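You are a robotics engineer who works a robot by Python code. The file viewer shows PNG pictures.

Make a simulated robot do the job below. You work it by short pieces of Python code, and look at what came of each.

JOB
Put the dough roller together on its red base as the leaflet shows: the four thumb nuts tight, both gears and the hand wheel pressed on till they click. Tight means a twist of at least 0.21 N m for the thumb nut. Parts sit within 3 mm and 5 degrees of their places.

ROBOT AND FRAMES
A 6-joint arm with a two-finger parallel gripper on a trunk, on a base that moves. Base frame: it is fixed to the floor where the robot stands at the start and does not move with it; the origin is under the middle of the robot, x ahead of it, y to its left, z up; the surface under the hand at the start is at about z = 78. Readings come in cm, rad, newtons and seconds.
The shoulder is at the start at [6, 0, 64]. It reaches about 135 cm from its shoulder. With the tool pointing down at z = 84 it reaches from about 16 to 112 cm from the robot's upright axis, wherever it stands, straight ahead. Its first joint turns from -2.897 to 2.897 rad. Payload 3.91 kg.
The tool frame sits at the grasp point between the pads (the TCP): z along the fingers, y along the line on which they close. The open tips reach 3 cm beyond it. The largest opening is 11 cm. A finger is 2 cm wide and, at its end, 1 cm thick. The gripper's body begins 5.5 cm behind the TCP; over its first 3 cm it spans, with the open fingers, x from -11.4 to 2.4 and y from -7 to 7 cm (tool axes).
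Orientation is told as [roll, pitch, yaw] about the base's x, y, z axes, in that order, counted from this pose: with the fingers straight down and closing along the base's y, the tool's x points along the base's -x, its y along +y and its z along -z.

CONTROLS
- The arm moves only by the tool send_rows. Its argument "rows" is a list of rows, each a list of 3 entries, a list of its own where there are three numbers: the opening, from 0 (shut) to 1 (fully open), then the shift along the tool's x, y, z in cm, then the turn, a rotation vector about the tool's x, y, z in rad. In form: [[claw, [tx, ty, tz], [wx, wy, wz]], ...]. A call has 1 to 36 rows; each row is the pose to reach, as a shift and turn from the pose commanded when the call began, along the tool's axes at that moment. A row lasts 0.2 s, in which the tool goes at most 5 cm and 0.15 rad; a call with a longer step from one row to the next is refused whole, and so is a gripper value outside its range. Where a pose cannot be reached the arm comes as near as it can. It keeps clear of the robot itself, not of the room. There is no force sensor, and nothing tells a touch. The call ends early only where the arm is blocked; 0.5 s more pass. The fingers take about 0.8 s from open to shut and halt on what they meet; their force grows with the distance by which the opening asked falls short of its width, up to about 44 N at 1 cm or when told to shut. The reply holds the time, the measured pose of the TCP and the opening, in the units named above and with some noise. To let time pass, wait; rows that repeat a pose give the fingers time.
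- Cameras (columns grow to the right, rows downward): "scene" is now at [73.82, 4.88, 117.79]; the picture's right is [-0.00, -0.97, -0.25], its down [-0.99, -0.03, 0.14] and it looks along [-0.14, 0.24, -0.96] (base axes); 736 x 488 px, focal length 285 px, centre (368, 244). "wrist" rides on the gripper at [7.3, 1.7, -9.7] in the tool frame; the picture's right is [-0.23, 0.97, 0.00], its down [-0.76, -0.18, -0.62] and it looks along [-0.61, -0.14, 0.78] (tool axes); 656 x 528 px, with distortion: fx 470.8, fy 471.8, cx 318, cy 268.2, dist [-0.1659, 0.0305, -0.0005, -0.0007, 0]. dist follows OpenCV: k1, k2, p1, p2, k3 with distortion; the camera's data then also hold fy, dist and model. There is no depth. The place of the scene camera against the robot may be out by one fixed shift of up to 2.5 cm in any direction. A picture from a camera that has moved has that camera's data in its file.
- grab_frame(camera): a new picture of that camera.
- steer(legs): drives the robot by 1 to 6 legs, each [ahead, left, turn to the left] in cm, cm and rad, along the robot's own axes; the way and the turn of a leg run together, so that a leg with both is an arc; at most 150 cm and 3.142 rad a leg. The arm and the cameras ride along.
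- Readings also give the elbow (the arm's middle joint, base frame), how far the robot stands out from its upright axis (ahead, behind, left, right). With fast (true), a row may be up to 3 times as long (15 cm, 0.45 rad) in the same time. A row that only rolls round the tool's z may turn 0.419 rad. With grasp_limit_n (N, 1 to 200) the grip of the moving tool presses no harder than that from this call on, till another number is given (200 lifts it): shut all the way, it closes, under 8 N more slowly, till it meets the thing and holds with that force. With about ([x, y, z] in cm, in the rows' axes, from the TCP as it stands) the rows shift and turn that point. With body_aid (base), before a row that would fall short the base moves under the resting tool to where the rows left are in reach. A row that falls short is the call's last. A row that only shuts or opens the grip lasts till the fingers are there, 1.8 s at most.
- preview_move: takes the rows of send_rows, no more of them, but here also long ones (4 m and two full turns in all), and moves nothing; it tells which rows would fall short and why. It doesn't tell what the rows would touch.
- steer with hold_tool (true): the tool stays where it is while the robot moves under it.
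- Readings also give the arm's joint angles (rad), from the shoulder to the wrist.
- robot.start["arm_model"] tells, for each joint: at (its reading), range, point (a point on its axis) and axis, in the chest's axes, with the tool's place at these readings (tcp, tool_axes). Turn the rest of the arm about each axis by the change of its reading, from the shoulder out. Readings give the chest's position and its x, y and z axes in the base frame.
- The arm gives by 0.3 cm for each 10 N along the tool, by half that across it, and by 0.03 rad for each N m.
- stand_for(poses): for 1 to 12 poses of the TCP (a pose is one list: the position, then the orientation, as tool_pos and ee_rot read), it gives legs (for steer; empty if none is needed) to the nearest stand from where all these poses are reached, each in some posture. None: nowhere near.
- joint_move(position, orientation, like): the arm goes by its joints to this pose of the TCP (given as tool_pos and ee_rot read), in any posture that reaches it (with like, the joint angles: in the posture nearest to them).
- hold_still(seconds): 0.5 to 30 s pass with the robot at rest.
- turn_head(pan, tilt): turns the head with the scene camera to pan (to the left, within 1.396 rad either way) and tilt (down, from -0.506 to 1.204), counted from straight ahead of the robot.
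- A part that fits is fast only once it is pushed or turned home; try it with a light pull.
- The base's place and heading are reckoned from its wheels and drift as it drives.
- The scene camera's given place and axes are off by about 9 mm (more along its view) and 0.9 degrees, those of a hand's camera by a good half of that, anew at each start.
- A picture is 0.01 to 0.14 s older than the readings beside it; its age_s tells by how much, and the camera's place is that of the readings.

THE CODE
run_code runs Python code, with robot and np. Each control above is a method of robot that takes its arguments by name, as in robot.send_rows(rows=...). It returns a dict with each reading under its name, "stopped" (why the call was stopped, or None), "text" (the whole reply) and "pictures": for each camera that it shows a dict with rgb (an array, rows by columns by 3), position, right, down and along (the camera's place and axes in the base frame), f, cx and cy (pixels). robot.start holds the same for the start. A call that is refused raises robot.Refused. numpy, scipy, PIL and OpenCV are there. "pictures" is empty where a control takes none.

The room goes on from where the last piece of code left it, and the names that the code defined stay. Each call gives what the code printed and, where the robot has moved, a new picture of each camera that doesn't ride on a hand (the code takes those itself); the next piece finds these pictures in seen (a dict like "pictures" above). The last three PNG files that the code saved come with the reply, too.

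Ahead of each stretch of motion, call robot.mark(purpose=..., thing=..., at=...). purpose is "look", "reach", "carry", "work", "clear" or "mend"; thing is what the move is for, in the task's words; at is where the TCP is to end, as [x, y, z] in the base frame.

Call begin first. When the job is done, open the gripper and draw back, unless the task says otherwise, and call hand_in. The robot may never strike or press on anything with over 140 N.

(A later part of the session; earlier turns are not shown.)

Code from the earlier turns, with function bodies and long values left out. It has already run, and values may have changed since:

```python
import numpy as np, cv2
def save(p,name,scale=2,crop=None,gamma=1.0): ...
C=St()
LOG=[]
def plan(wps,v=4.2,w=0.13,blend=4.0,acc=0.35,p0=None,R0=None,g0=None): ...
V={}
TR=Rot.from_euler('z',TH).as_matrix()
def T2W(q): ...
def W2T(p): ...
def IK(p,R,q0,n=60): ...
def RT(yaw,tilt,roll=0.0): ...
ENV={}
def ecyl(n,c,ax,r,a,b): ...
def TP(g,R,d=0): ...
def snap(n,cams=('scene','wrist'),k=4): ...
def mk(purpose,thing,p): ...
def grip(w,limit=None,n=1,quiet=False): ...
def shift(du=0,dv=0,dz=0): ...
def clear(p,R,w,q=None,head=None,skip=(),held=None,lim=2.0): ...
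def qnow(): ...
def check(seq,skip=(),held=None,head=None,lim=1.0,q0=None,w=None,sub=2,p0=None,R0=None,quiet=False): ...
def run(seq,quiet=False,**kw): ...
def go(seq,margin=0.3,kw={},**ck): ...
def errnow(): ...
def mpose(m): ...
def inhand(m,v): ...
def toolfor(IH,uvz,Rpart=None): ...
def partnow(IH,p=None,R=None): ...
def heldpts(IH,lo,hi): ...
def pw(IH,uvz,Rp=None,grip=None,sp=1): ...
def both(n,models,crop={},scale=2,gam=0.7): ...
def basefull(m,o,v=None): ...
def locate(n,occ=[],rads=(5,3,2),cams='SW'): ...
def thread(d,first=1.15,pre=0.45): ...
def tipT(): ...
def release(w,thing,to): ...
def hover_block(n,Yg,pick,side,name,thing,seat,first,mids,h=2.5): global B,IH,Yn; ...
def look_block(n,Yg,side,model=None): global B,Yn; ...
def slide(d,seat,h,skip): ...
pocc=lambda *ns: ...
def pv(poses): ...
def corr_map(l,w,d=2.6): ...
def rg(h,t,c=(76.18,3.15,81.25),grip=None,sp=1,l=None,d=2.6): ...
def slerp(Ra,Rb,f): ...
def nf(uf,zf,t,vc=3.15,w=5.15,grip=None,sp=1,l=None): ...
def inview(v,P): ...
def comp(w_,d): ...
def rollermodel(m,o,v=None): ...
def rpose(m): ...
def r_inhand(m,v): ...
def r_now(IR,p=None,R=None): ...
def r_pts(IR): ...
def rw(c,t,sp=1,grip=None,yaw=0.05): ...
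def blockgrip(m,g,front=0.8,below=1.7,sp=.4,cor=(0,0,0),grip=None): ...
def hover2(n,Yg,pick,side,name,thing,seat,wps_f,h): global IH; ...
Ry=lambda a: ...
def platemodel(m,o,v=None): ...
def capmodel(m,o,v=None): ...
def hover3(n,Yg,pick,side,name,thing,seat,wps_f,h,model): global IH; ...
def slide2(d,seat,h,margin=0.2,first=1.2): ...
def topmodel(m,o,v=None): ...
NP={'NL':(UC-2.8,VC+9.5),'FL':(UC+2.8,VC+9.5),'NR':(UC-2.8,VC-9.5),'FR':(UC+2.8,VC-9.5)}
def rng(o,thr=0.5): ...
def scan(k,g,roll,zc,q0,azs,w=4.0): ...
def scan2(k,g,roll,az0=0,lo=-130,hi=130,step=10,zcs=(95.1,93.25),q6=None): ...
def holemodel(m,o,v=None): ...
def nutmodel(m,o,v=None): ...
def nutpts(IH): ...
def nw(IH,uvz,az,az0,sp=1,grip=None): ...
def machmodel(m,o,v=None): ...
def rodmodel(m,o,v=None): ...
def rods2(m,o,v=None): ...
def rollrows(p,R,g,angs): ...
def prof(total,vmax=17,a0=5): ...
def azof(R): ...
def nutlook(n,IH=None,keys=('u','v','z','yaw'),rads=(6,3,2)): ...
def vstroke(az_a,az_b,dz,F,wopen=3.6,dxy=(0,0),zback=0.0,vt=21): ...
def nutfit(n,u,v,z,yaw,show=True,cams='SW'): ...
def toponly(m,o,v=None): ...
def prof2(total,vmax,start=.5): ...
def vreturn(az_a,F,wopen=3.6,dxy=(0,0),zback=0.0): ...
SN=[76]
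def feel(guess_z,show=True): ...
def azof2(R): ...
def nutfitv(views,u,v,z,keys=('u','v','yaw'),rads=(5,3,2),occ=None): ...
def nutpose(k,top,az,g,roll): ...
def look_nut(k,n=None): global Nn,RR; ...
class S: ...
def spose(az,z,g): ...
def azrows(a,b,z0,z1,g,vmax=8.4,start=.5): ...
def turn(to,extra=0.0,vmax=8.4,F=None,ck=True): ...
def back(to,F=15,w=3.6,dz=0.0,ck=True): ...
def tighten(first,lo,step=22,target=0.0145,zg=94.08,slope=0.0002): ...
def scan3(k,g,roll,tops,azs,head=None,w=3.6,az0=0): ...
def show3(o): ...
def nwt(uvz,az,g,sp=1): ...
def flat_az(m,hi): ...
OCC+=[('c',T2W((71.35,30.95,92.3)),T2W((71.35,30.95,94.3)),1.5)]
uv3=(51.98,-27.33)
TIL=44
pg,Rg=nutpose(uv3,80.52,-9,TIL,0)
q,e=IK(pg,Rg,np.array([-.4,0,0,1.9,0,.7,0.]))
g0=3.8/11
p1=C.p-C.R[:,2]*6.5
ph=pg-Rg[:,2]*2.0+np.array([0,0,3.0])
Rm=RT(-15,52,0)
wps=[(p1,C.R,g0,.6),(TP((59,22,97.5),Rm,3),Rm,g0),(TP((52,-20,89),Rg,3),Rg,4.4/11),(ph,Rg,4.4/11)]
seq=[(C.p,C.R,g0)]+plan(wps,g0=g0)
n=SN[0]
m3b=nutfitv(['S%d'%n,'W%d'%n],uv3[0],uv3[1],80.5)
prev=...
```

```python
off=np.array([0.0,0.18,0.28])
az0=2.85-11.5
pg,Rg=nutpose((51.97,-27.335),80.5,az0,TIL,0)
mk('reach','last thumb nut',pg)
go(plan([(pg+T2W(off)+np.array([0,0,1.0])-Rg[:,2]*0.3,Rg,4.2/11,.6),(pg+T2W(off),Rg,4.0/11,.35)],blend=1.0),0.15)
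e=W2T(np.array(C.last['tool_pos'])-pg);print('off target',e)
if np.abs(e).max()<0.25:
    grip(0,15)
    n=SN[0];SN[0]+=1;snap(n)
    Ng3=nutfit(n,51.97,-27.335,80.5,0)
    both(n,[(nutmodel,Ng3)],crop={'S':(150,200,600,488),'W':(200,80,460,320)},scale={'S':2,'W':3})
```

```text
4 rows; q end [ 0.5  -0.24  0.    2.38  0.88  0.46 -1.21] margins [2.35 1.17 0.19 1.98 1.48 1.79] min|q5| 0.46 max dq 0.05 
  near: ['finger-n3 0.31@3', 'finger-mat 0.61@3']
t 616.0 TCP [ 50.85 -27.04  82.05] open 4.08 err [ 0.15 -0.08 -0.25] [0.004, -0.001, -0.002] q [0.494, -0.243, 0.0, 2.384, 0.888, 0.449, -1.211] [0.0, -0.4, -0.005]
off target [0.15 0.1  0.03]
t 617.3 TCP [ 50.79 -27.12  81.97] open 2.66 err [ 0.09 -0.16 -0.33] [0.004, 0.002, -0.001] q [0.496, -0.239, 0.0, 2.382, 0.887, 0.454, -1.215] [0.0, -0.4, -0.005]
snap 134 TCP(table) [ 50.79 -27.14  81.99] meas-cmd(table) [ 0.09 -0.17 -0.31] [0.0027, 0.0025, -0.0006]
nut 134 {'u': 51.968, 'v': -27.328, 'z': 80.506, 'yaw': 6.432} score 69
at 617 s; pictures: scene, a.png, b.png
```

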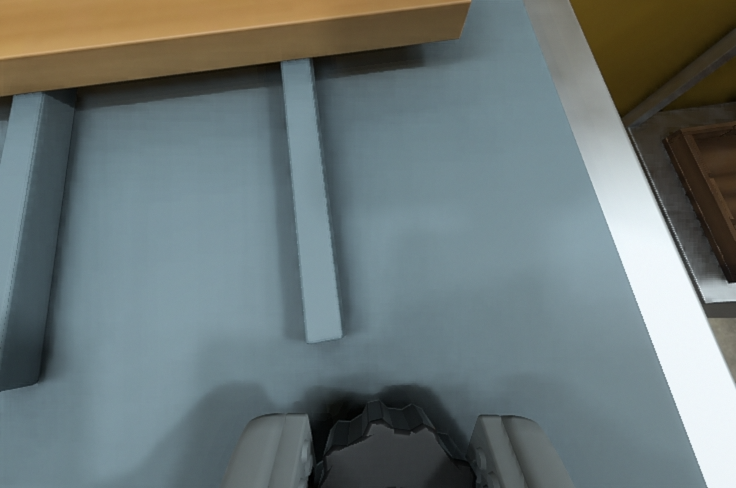

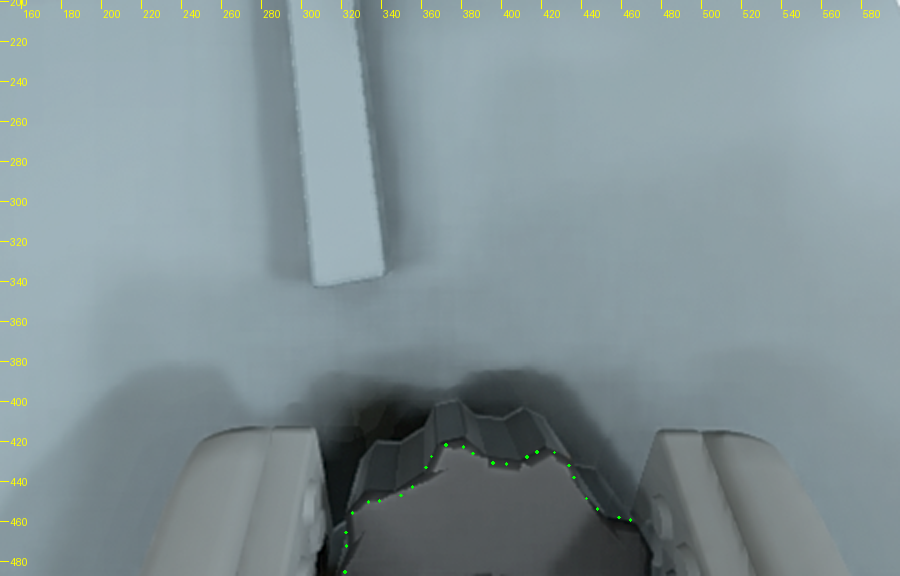

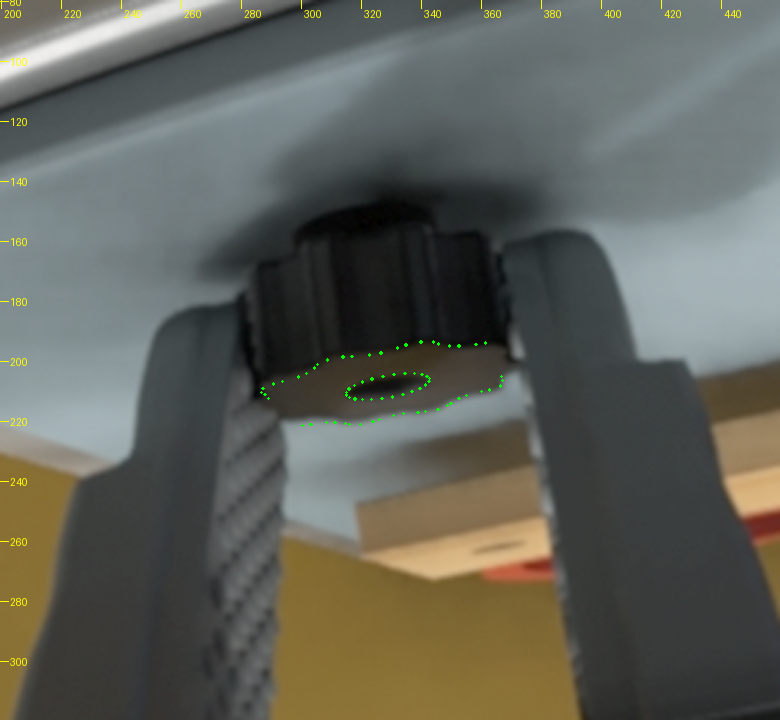

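```python
Ng=dict(Ng3,yaw=4.5,pit=0,rol=0)
IH=inhand(Ng,'S134');az0=azof2(toolfor(IH,(0,0,0))[1]);print(IH,az0)
ENV.pop('n3');KK='NR'
u,v=NP['NR']
wps=[(C.p+np.array([0,0,4.0]),C.R,0,.6),nw(IH,(54,-16,93),0,az0),nw(IH,(60,20,99.5),50,az0),nw(IH,(u,v,96.9),63,az0,.6)]
seq=plan(wps);print(check(seq,w=2.7,held=nutpts(IH),lim=2.0,skip=(('held','mat'),)))
```

```text
(array([ 0.17, -0.02,  1.9 ]), array([[-0.7 ,  0.17, -0.69],
       [ 0.23,  0.97,  0.  ],
       [ 0.67, -0.16, -0.72]])) -13.182048534028652
21 rows; q end [-0.49 -0.04  0.    1.89  0.71  0.84 -1.13] margins [2.37 1.08 0.19 2.   1.17 1.82] min|q5| 0.46 max dq 0.09 
  near: ['held-rodNR 0.88@20', 'finger-mat 1.16@0', 'head-ledge 1.32@20', 'finger-rodNR 1.50@20', 'head-sheet0 1.58@20', 'held-table 1.59@0', 'finger-table 1.91@0']
0.88
at 617 s; pictures: none, as the robot has not moved
```

```python
mk('carry','near right thumb nut',nw(IH,(u,v,94.5),63,az0)[0])
run(seq)
B=look_nut('NR')
```

```text
t 622.2 TCP [65.42 29.73 98.28] open 2.65 err [ 0.21 -0.14 -0.11] [0.001, -0.004, 0.001] q [-0.497, -0.047, 0.0, 1.888, 0.71, 0.829, -1.134] [0.0, -0.4, -0.005]
snap 135 TCP(table) [65.42 29.77 98.28] meas-cmd(table) [ 0.21 -0.1  -0.11] [0.0005, -0.0044, 0.0001]
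{'u': 65.98, 'v': 30.83, 'z': 96.8, 'yaw': 76.19, 'pit': -0.09, 'rol': -0.24}
{'u': (65.981, 0.004), 'v': (30.859, 0.004), 'z': (96.795, 0.005)} [('S135', 34, 0.55), ('W135', 59, 0.44)]
{'u': (65.721, 0.013), 'v': (30.788, 0.019)} [('S135', 0, None), ('W135', 39, 0.27)]
{'u': (68.571, 0.008), 'v': (40.412, 0.013), 'yaw': (0.022, 0.052)} [('S135', 53, 0.29), ('W135', 46, 0.69)]
rod by base [65.77 30.91] rod direct [65.72 30.79] nut [65.98 30.86 96.8 ]
at 622 s; pictures: scene, a.png, b.png
```

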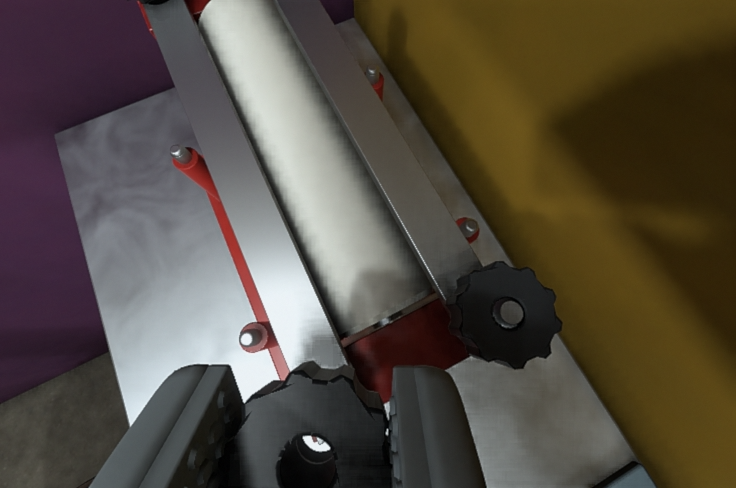

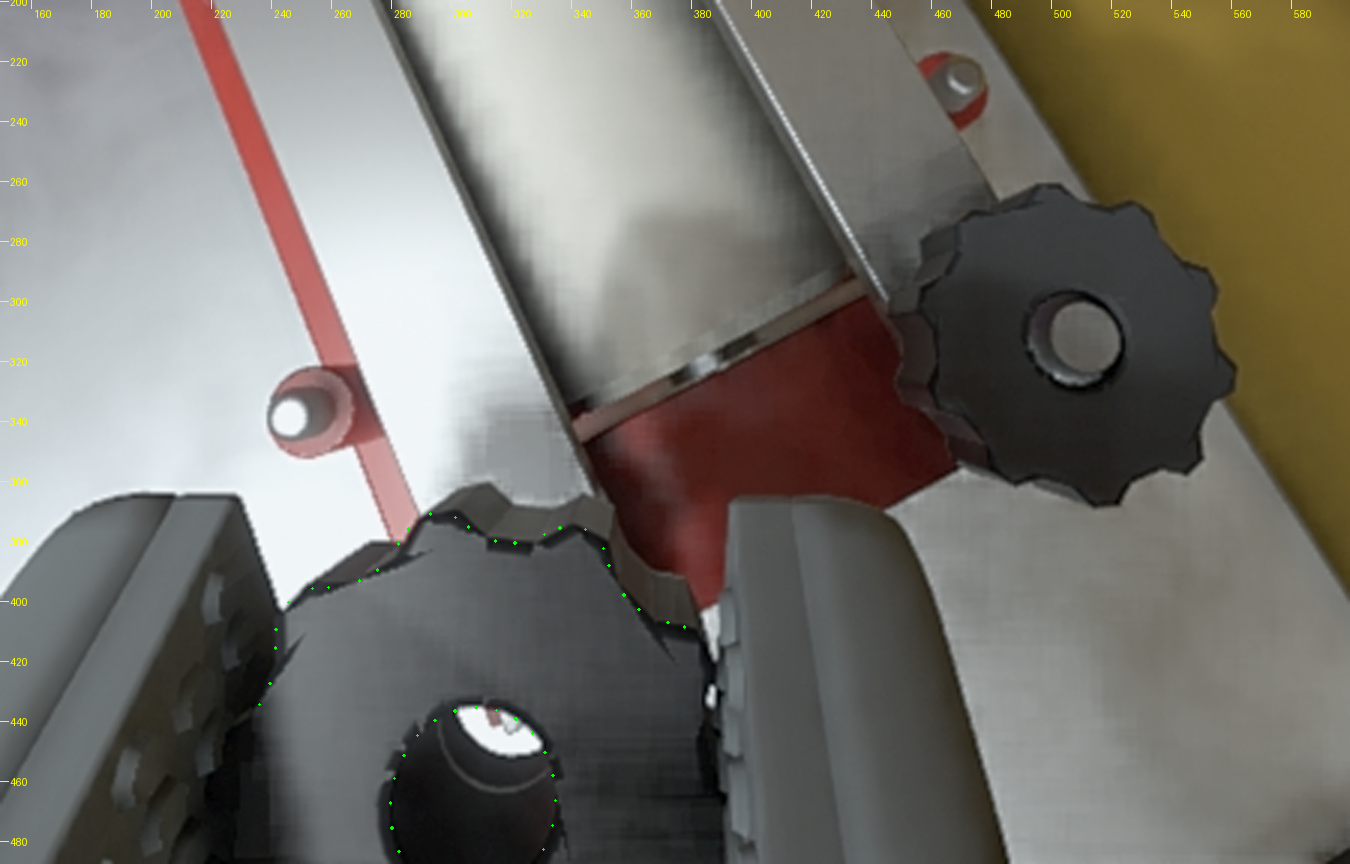

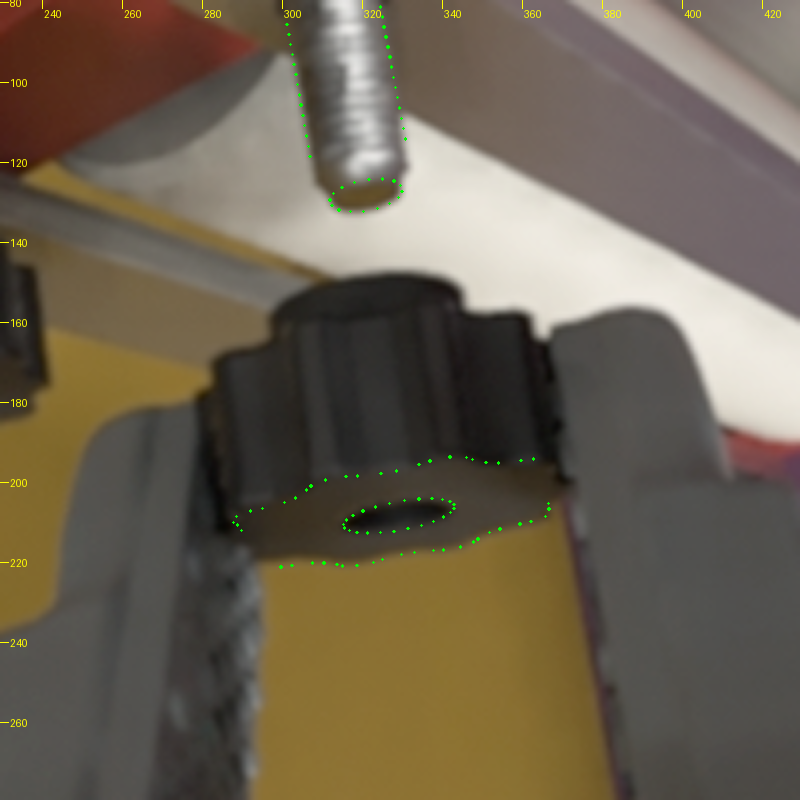

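```python
d=np.array([65.77-65.98,30.905-30.86,0])
seq=plan([(shift(d[0],d[1],-0.45),C.R,0,.3),(shift(d[0],d[1],-1.25),C.R,0,.15)],blend=0.3)
run(seq);B=look_nut('NR')
```

```text
t 623.5 TCP [65.12 29.88 97.11] open 2.65 err [ 0.12 -0.04 -0.03] [0.001, -0.004, 0.001] q [-0.497, -0.047, 0.0, 1.911, 0.728, 0.81, -1.157] [0.0, -0.4, -0.005]
snap 136 TCP(table) [65.15 29.85 97.07] meas-cmd(table) [ 0.15 -0.06 -0.07] [0.0015, -0.0047, 0.0005]
{'u': 65.71, 'v': 30.91, 'z': 95.58, 'yaw': 76.21, 'pit': -0.15, 'rol': -0.24}
{'u': (65.71, 0.004), 'v': (30.941, 0.004), 'z': (95.587, 0.005)} [('S136', 33, 0.78), ('W136', 61, 0.41)]
{'u': (66.116, 0.168), 'v': (31.502, 0.257)} [('S136', 0, None), ('W136', 13, 0.12)]
{'u': (68.535, 0.008), 'v': (40.492, 0.015), 'yaw': (0.032, 0.06)} [('S136', 40, 0.12), ('W136', 42, 0.43)]
rod by base [65.73 30.99] rod direct [66.12 31.5 ] nut [65.71 30.94 95.59]
at 624 s; pictures: scene, a.png, b.png
```

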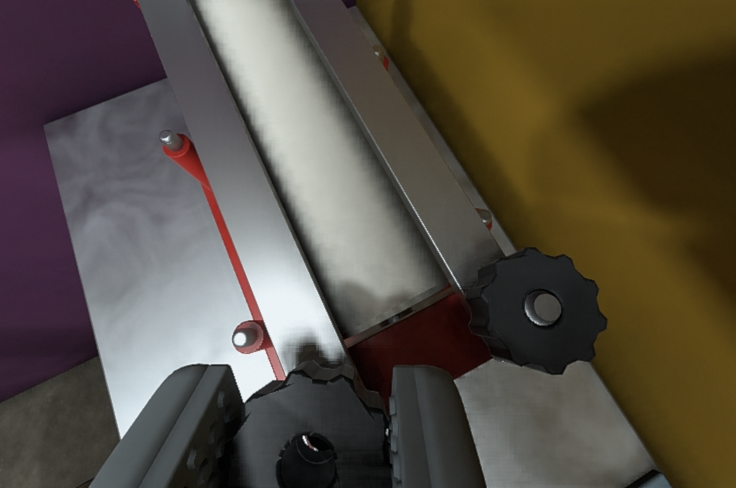

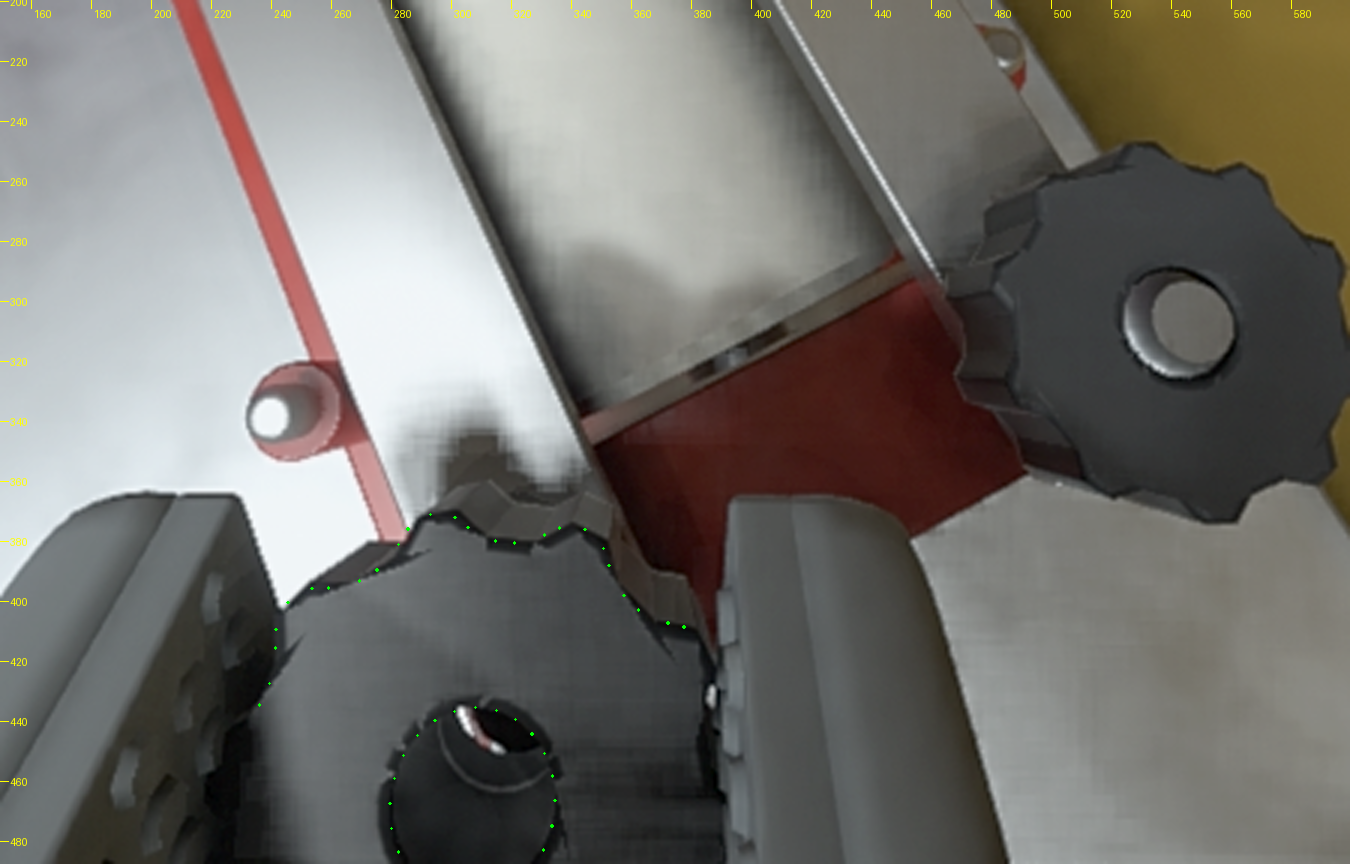

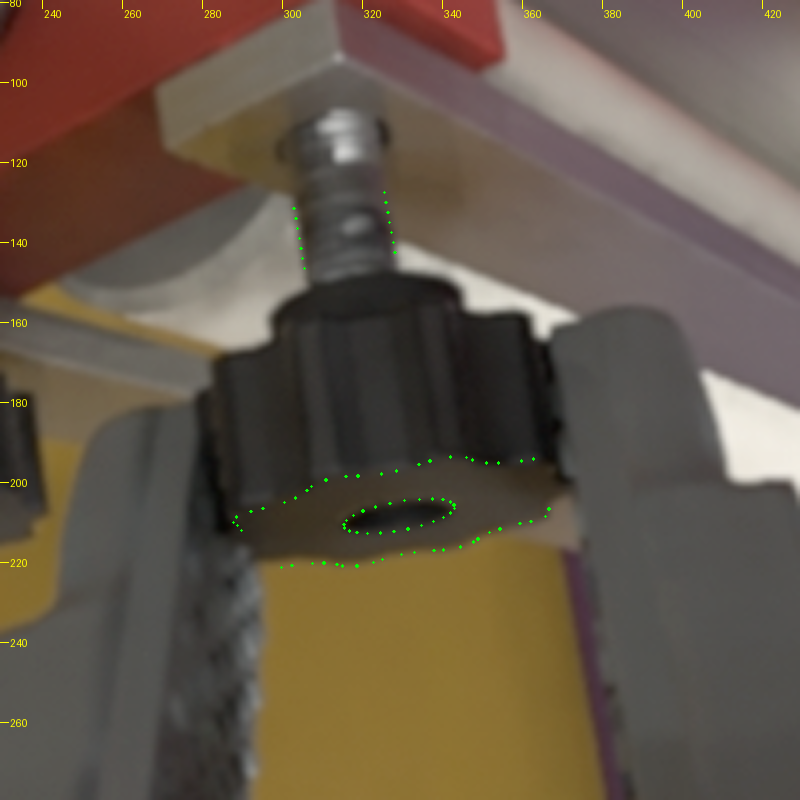

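```python
S.u,S.v=65.66,30.96;S.az=63;S.tot=0;S.skip=('rodNR',);S.z=94.5
seq=plan([(*spose(63,94.5,0),.2)]);print(check(seq,w=2.7,skip=S.skip));run(seq)
lag,m=feel(94.5)
print(check(azrows(63,-81,94.4,94.0,0),w=3.6,skip=S.skip,lim=1.5))
```

```text
2 rows; q end [-0.49 -0.04  0.    1.92  0.74  0.8  -1.17] margins [2.37 1.42 0.64 2.13 1.19 1.83] min|q5| 0.80 max dq 0.01 
  near: ['finger-barN 0.74@1']
0.74
t 624.3 TCP [65.25 29.91 96.02] open 2.68 err [0.14 0.01 0.03] [0.003, -0.006, 0.004] q [-0.496, -0.042, 0.0, 1.927, 0.742, 0.798, -1.178] [0.0, -0.4, -0.005]
n 137 t 624.3 az 63.1 open 2.68 lag 0.0026 err [ 0.12 -0.05  0.04] nut (65.78 30.96 94.542) phase in hand 9.3
19 rows; q end [-0.85  0.27  0.    1.56 -0.65  1.72  2.14] margins [1.98 1.37 0.58 2.05 0.28 0.86] min|q5| 0.49 max dq 0.38 
  near: ['finger-white 0.28@15', 'finger-barN 0.35@11', 'finger-capR 0.78@17', 'finger-nutFR 0.98@14']
0.28
at 624 s; pictures: scene
```

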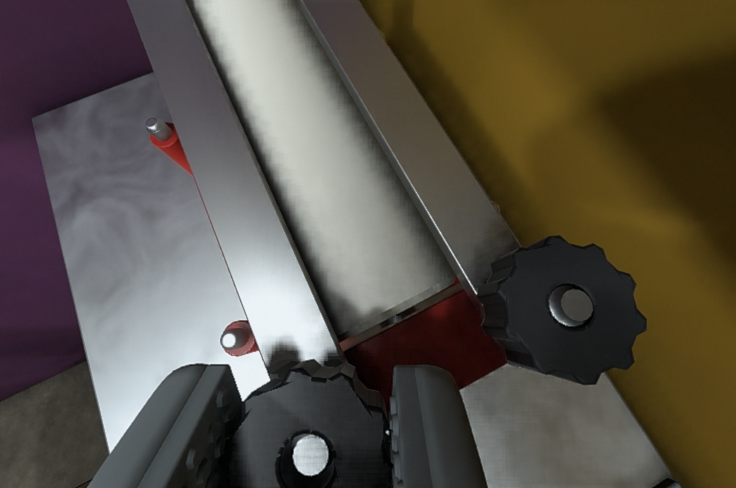

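```python
mk('work','near right thumb nut',spose(-81,94.1,0)[0])
turn(-81,extra=0.12);lag,m=feel(94.5);print(S.tot,round(S.z,3))
back(63,dz=0.13);turn(-81);lag,m=feel(94.45);print(S.tot,round(S.z,3))
both(SN[0]-1,[(nutmodel,m)],crop={'S':(150,200,600,488),'W':(200,80,460,320)},scale={'S':2,'W':3})
```

```text
n 138 t 628.5 az -80.8 open 2.67 lag 0.0036 err [-0.02  0.08  0.22] nut (65.69 30.98 94.522) phase in hand 10.5
144 94.33
n 139 t 638.4 az -80.9 open 2.67 lag 0.0012 err [ 0.03  0.03 -0.04] nut (65.72 30.99 94.406) phase in hand 16.1
288 94.41
at 638 s; pictures: scene, a.png, b.png
```

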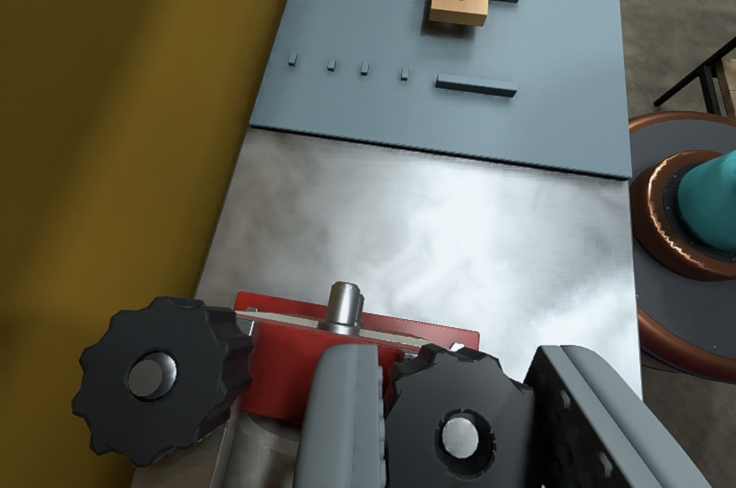

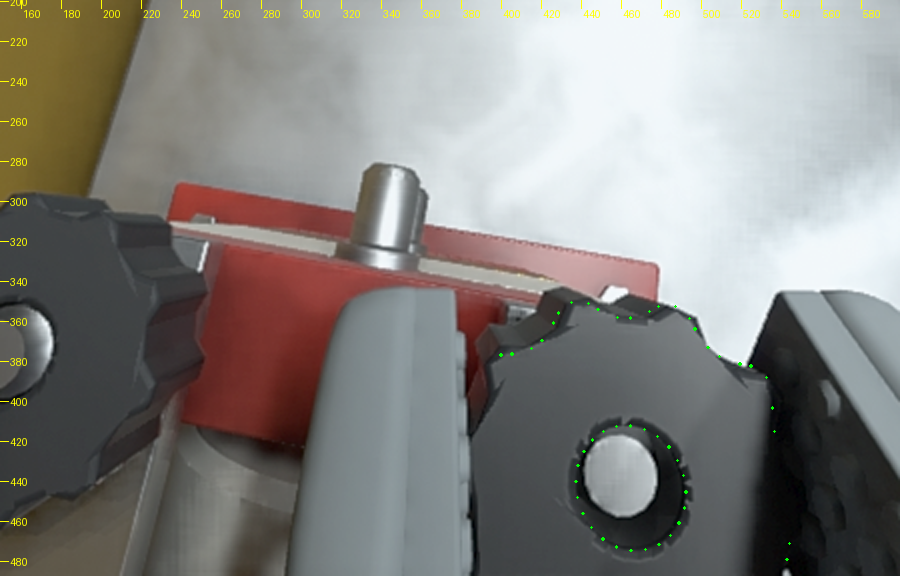

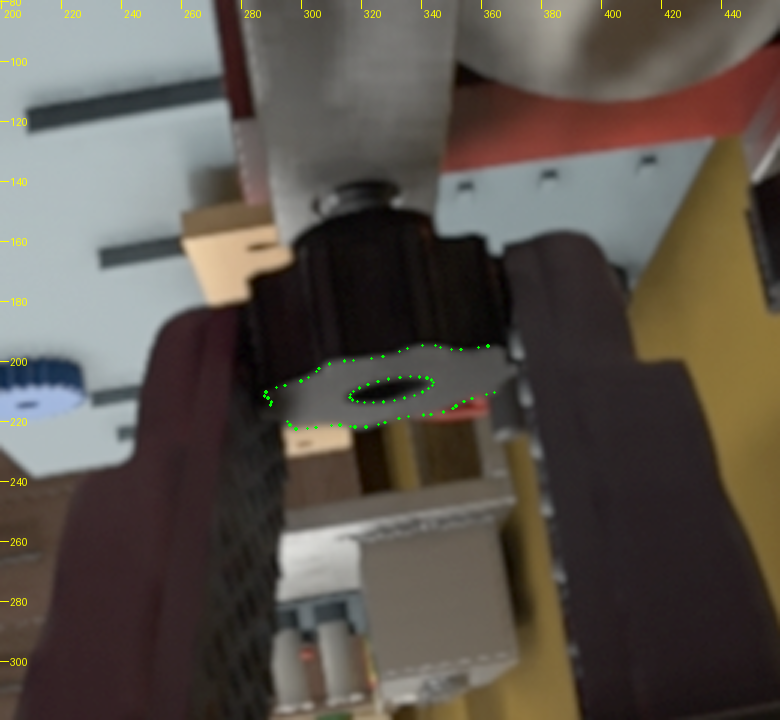

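```python
for i in range(7):
    back(63);turn(-81);lag,m=feel(S.z+0.02);print(S.tot,round(S.z,3))
    if lag>0.009 or C.last['opening']>2.72: break
both(SN[0]-1,[(nutmodel,m)],crop={'S':(150,200,600,488),'W':(260,110,400,240)},scale={'S':2,'W':6})
```

```text
n 140 t 648.5 az -80.9 open 2.67 lag 0.0018 err [0.01 0.09 0.02] nut (65.73 30.97 94.381) phase in hand 17.1
432 94.36
n 141 t 658.6 az -80.8 open 2.67 lag 0.0038 err [0.02 0.08 0.01] nut (65.73 31.02 94.339) phase in hand 9.8
576 94.31
n 142 t 668.4 az -80.8 open 2.67 lag 0.0032 err [0.05 0.05 0.06] nut (65.75 31.00 94.325) phase in hand 10.0
720 94.26
n 143 t 678.4 az -80.8 open 2.67 lag 0.0036 err [0.01 0.14 0.05] nut (65.72 30.99 94.258) phase in hand 10.5
864 94.21
n 144 t 688.4 az -80.6 open 2.67 lag 0.0068 err [-0.02  0.09  0.02] nut (65.72 31.01 94.183) phase in hand 16.7
1008 94.16
n 145 t 698.4 az -80.7 open 2.67 lag 0.0048 err [0.02 0.05 0.07] nut (65.74 30.96 94.191) phase in hand 16.2
1152 94.11
n 146 t 708.4 az -80.7 open 2.67 lag 0.0056 err [-0.03  0.12  0.04] nut (65.75 31.00 94.103) phase in hand 10.2
1296 94.06
at 708 s; pictures: scene, a.png, b.png
```

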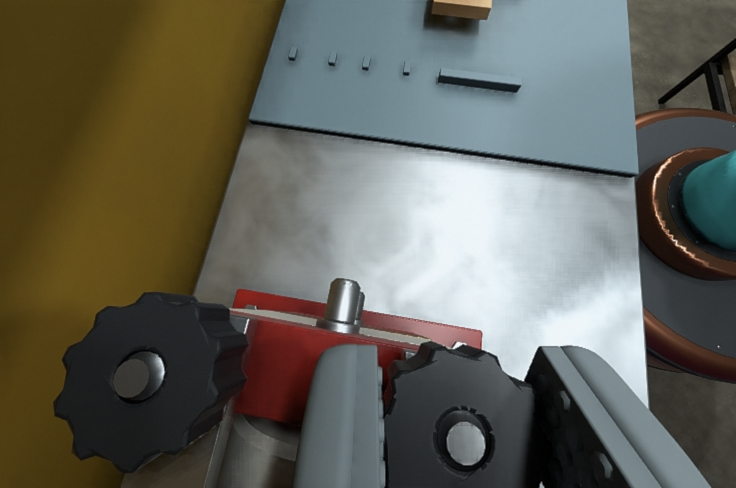

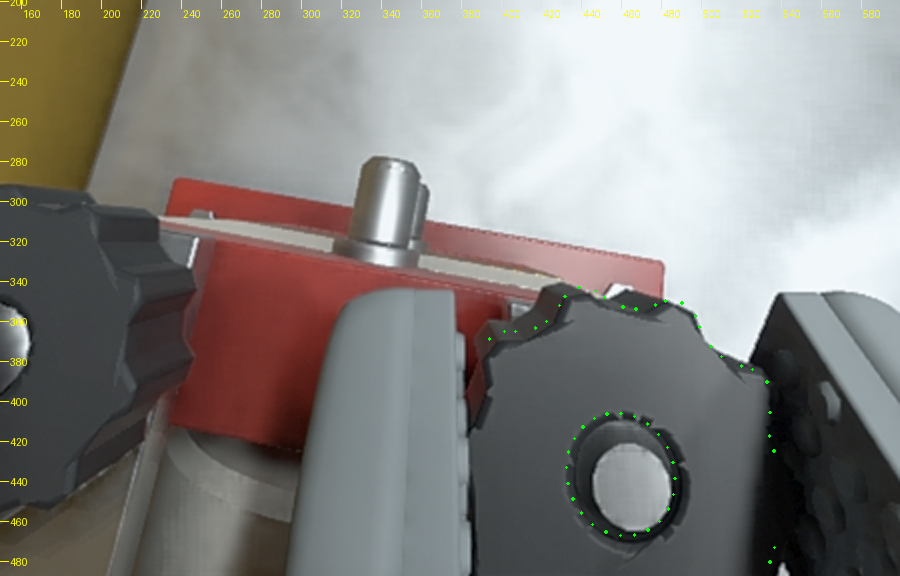

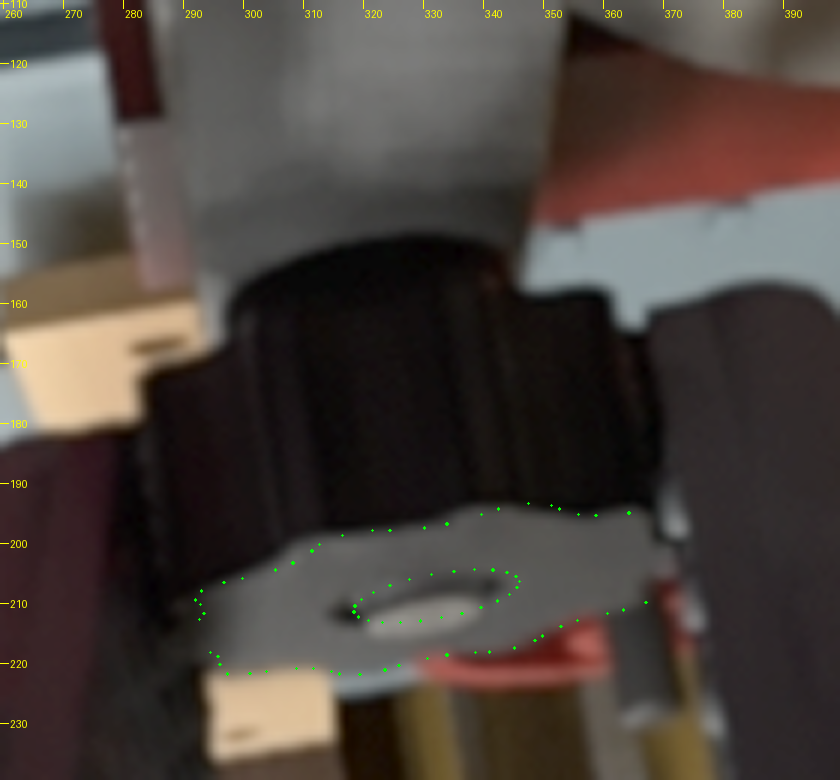

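```python
back(63,dz=0.02);turn(-81);lag,m=feel(94.06);print(S.tot,round(S.z,3))
if lag<0.012 and C.last['opening']<2.71:
    back(27,F=32,dz=0.02);print(C.last['opening'])
    turn(7,vmax=6);lag,m=feel(94.05);print(S.tot)
both(SN[0]-1,[(nutmodel,m)],crop={'S':(150,200,600,488),'W':(260,110,400,240)},scale={'S':2,'W':6})
```

```text
{('finger', 'capR'): (0.81, 13), ('finger', 'barN'): (0.24, 11), ('finger', 'white'): (0.38, 14)}
Traceback (most recent call last):
  File "code188", line 1, in <module>
    back(63,dz=0.02);turn(-81);lag,m=feel(94.06);print(S.tot,round(S.z,3))
                     ~~~~^^^^^
  File "code150", line 11, in turn
    if m<S.margin: print(C.worst);raise RuntimeError('clearance')
                                  ^^^^^^^^^^^^^^^^^^^^^^^^^^^^^^^
RuntimeError: clearance
at 714 s; pictures: scene
```

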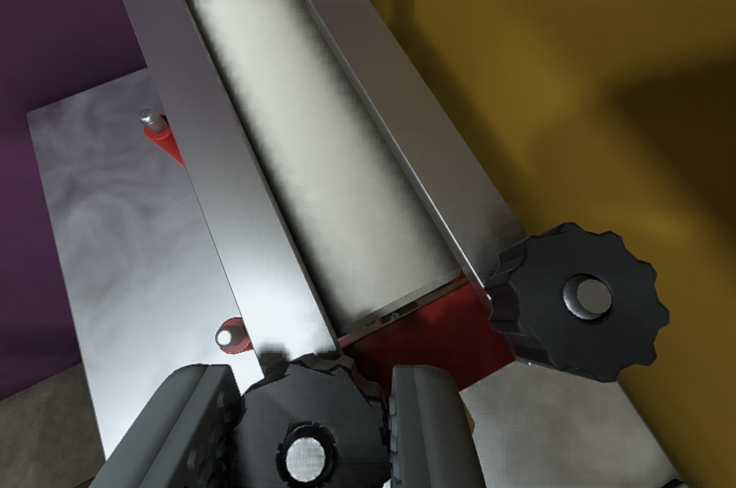

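```python
S.margin=0.18
turn(-81);lag,m=feel(94.06);print(S.tot,round(S.z,3))
if lag<0.012 and C.last['opening']<2.71:
    back(27,F=32,dz=0.04);print(C.last['opening'])
    turn(7,vmax=6);lag,m=feel(94.05);print(S.tot)
both(SN[0]-1,[(nutmodel,m)],crop={'S':(150,200,600,488),'W':(260,110,400,240)},scale={'S':2,'W':6})
```

```text
n 147 t 718.7 az -80.7 open 2.67 lag 0.0050 err [0.02 0.11 0.03] nut (65.75 31.00 94.043) phase in hand 15.8
1440 94.03
2.62
n 148 t 724.9 az 7.4 open 2.63 lag 0.0069 err [-0.01 -0.05  0.01] nut (65.71 30.95 94.059) phase in hand 11.7
1460
at 725 s; pictures: scene, a.png, b.png
```

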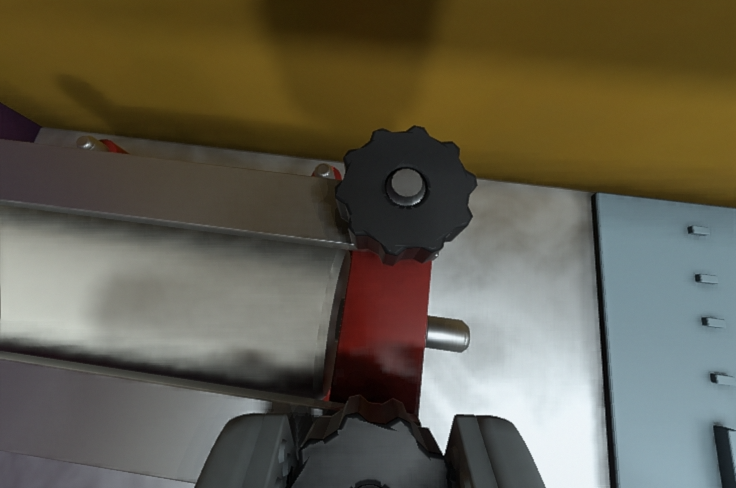

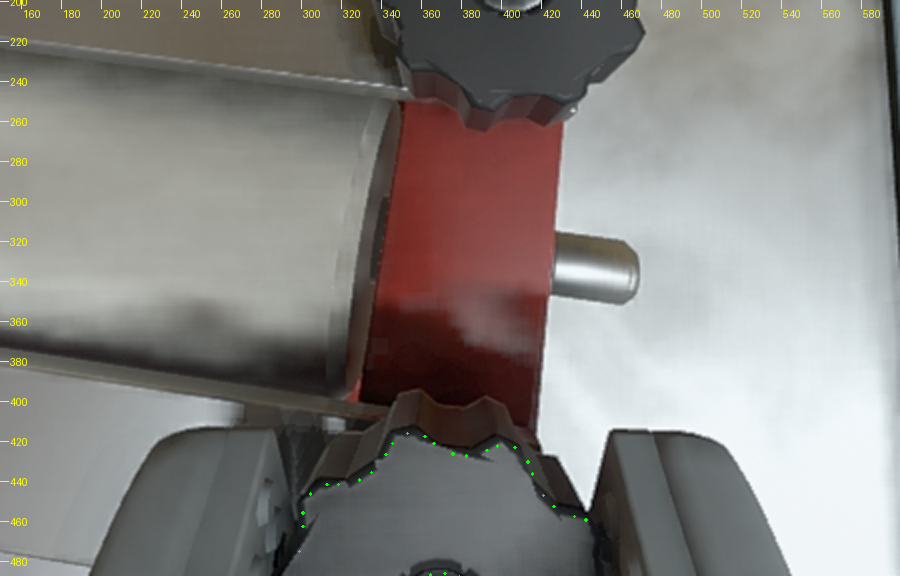

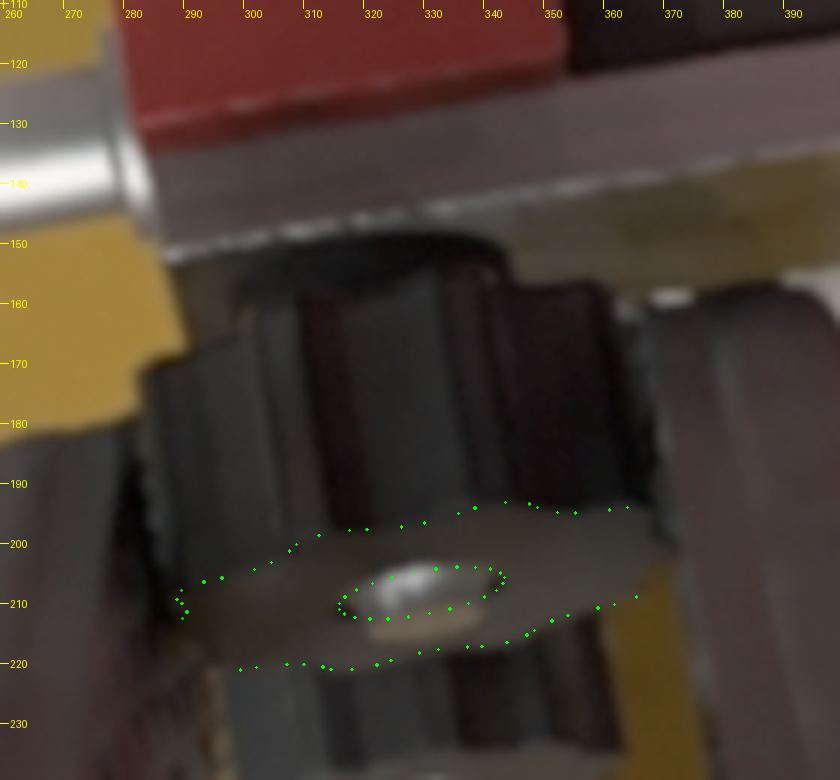

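```python
while S.az>-81:
    turn(max(S.az-17,-81),vmax=6);lag,m=feel(94.04);print('   tot',S.tot)
    if lag>=0.016 or C.last['opening']>=2.665: break
both(SN[0]-1,[(nutmodel,m)],crop={'S':(150,200,600,488),'W':(260,110,400,240)},scale={'S':2,'W':6})
```

```text
n 149 t 726.4 az -9.2 open 2.62 lag 0.0148 err [-0.06 -0.02 -0.01] nut (65.73 30.97 94.003) phase in hand 18.3
   tot 1477
n 150 t 727.8 az -26.5 open 2.72 lag 0.0094 err [-0.02 -0.03 -0.01] nut (65.69 30.96 94.006) phase in hand 26.4
   tot 1494
at 728 s; pictures: scene, a.png, b.png
```

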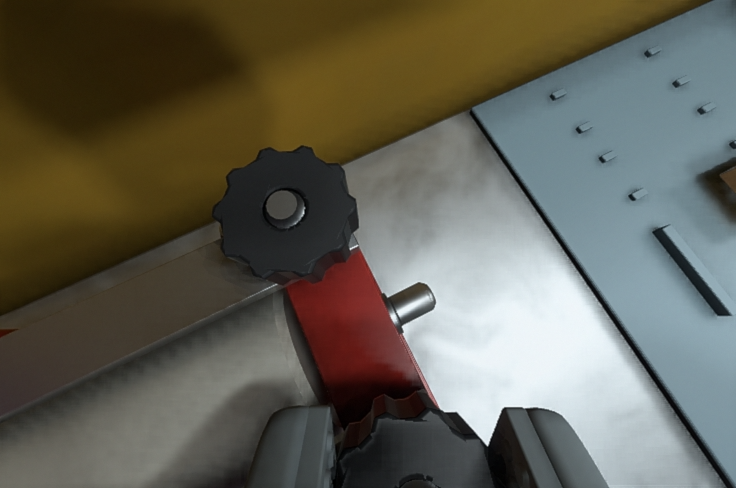

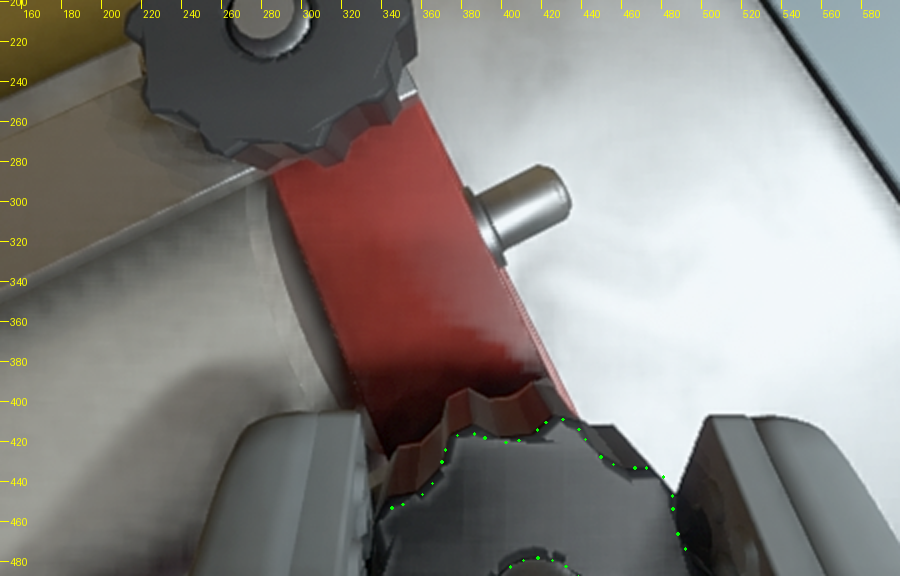

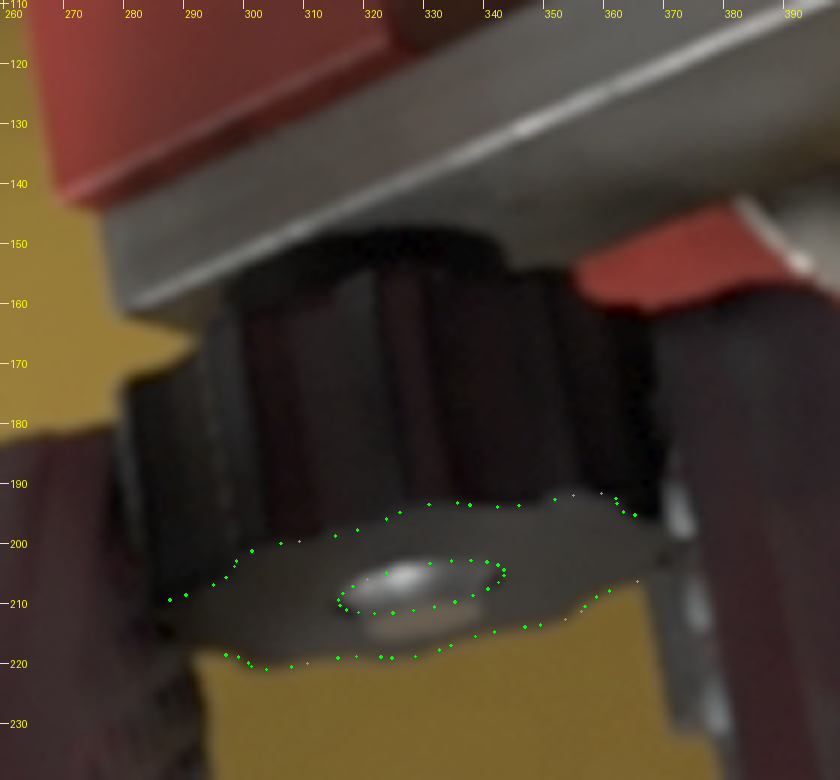

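```python
import os
print(sorted(os.listdir('.')))
print([k for k in V.keys()][:60])
for k in list(V.keys())[:24]:
    print(k,W2T(V[k]['p']['position']),np.round(TR.T@V[k]['p']['along'],2))
```

```text
['.link', '.mark', '.new', '.shown', 'a.png', 'b.png', 'c.png', 'now.json', 'pics', 'printed.txt', 'w.png']
['S0', 'W0', 'S1', 'S2', 'S3', 'W3', 'S4', 'S5', 'W5', 'S6', 'W6', 'S7', 'W7', 'S8', 'W8', 'S9', 'W9', 'S10', 'W10', 'S11', 'W11', 'S12', 'W12', 'S13', 'W13', 'S14', 'W14', 'S15', 'W15', 'S16', 'W16', 'S17', 'W17', 'S18', 'W18', 'S19', 'W19', 'S20', 'W20', 'S21', 'W21', 'S22', 'W22', 'S23', 'W23', 'S24', 'W24', 'S25', 'W25', 'S26', 'W26', 'S27', 'W27', 'S28', 'W28', 'S29', 'W29', 'S30', 'W30', 'S31']
S0 [ 73.63  -7.18 117.79] [-0.1   0.26 -0.96]
W0 [ 57.01  -6.04 127.12] [ 0.58 -0.24 -0.78]
S1 [ 68.27  -8.32 118.19] [-0.49  0.17 -0.85]
S2 [ 47.69  11.76 126.97] [ 0.48  0.08 -0.87]
S3 [ 52.26  10.47 135.2 ] [ 0.95 -0.01 -0.32]
W3 [ 34.29  12.44 121.59] [ 0.98 -0.15  0.13]
S4 [ 48.12  10.55 127.3 ] [ 0.52 -0.   -0.85]
S5 [ 55.18  36.82 105.52] [-0.14 -0.25 -0.96]
W5 [ 46.92  25.96 111.95] [ 0.5   0.58 -0.64]
S6 [54.02 41.62 88.59] [ 0.   -0.48 -0.88]
W6 [52.38 29.75 97.75] [ 0.14  0.61 -0.78]
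S7 [53.95 41.45 82.64] [ 0.   -0.48 -0.88]
W7 [52.36 29.56 91.8 ] [ 0.14  0.61 -0.78]
S8 [53.03 36.49 85.02] [ 0.01 -0.48 -0.88]
W8 [51.43 24.6  94.17] [ 0.14  0.61 -0.78]
S9 [53.17 36.05 82.59] [ 0.01 -0.48 -0.88]
W9 [51.58 24.18 91.77] [ 0.14  0.6  -0.78]
S10 [53.16 36.1  82.55] [ 0.   -0.48 -0.88]
W10 [51.62 24.22 91.72] [ 0.13  0.61 -0.78]
S11 [68.55 40.62 86.68] [ 0.1  -0.52 -0.85]
W11 [65.78 29.19 96.13] [ 0.23  0.57 -0.79]
S12 [68.69 40.15 84.63] [ 0.01 -0.48 -0.88]
W12 [66.9  28.26 93.75] [ 0.15  0.61 -0.78]
S13 [68.5  40.17 84.17] [-0.   -0.48 -0.88]
at 728 s; pictures: none, as the robot has not moved
```

```python
save(V['S3']['p'],'a.png',2);save(V['W3']['p'],'b.png',2)
print(os.listdir('pics')[:10])
```

```text
['024_wrist.json', '485_wrist.png', '516_wrist.png', '1451_scene.json', '220_scene.json', '1219_wrist.json', '001_scene.png', '576_scene.json', '308_scene.json', '1323_scene.json']
at 728 s; pictures: a.png, b.png
```

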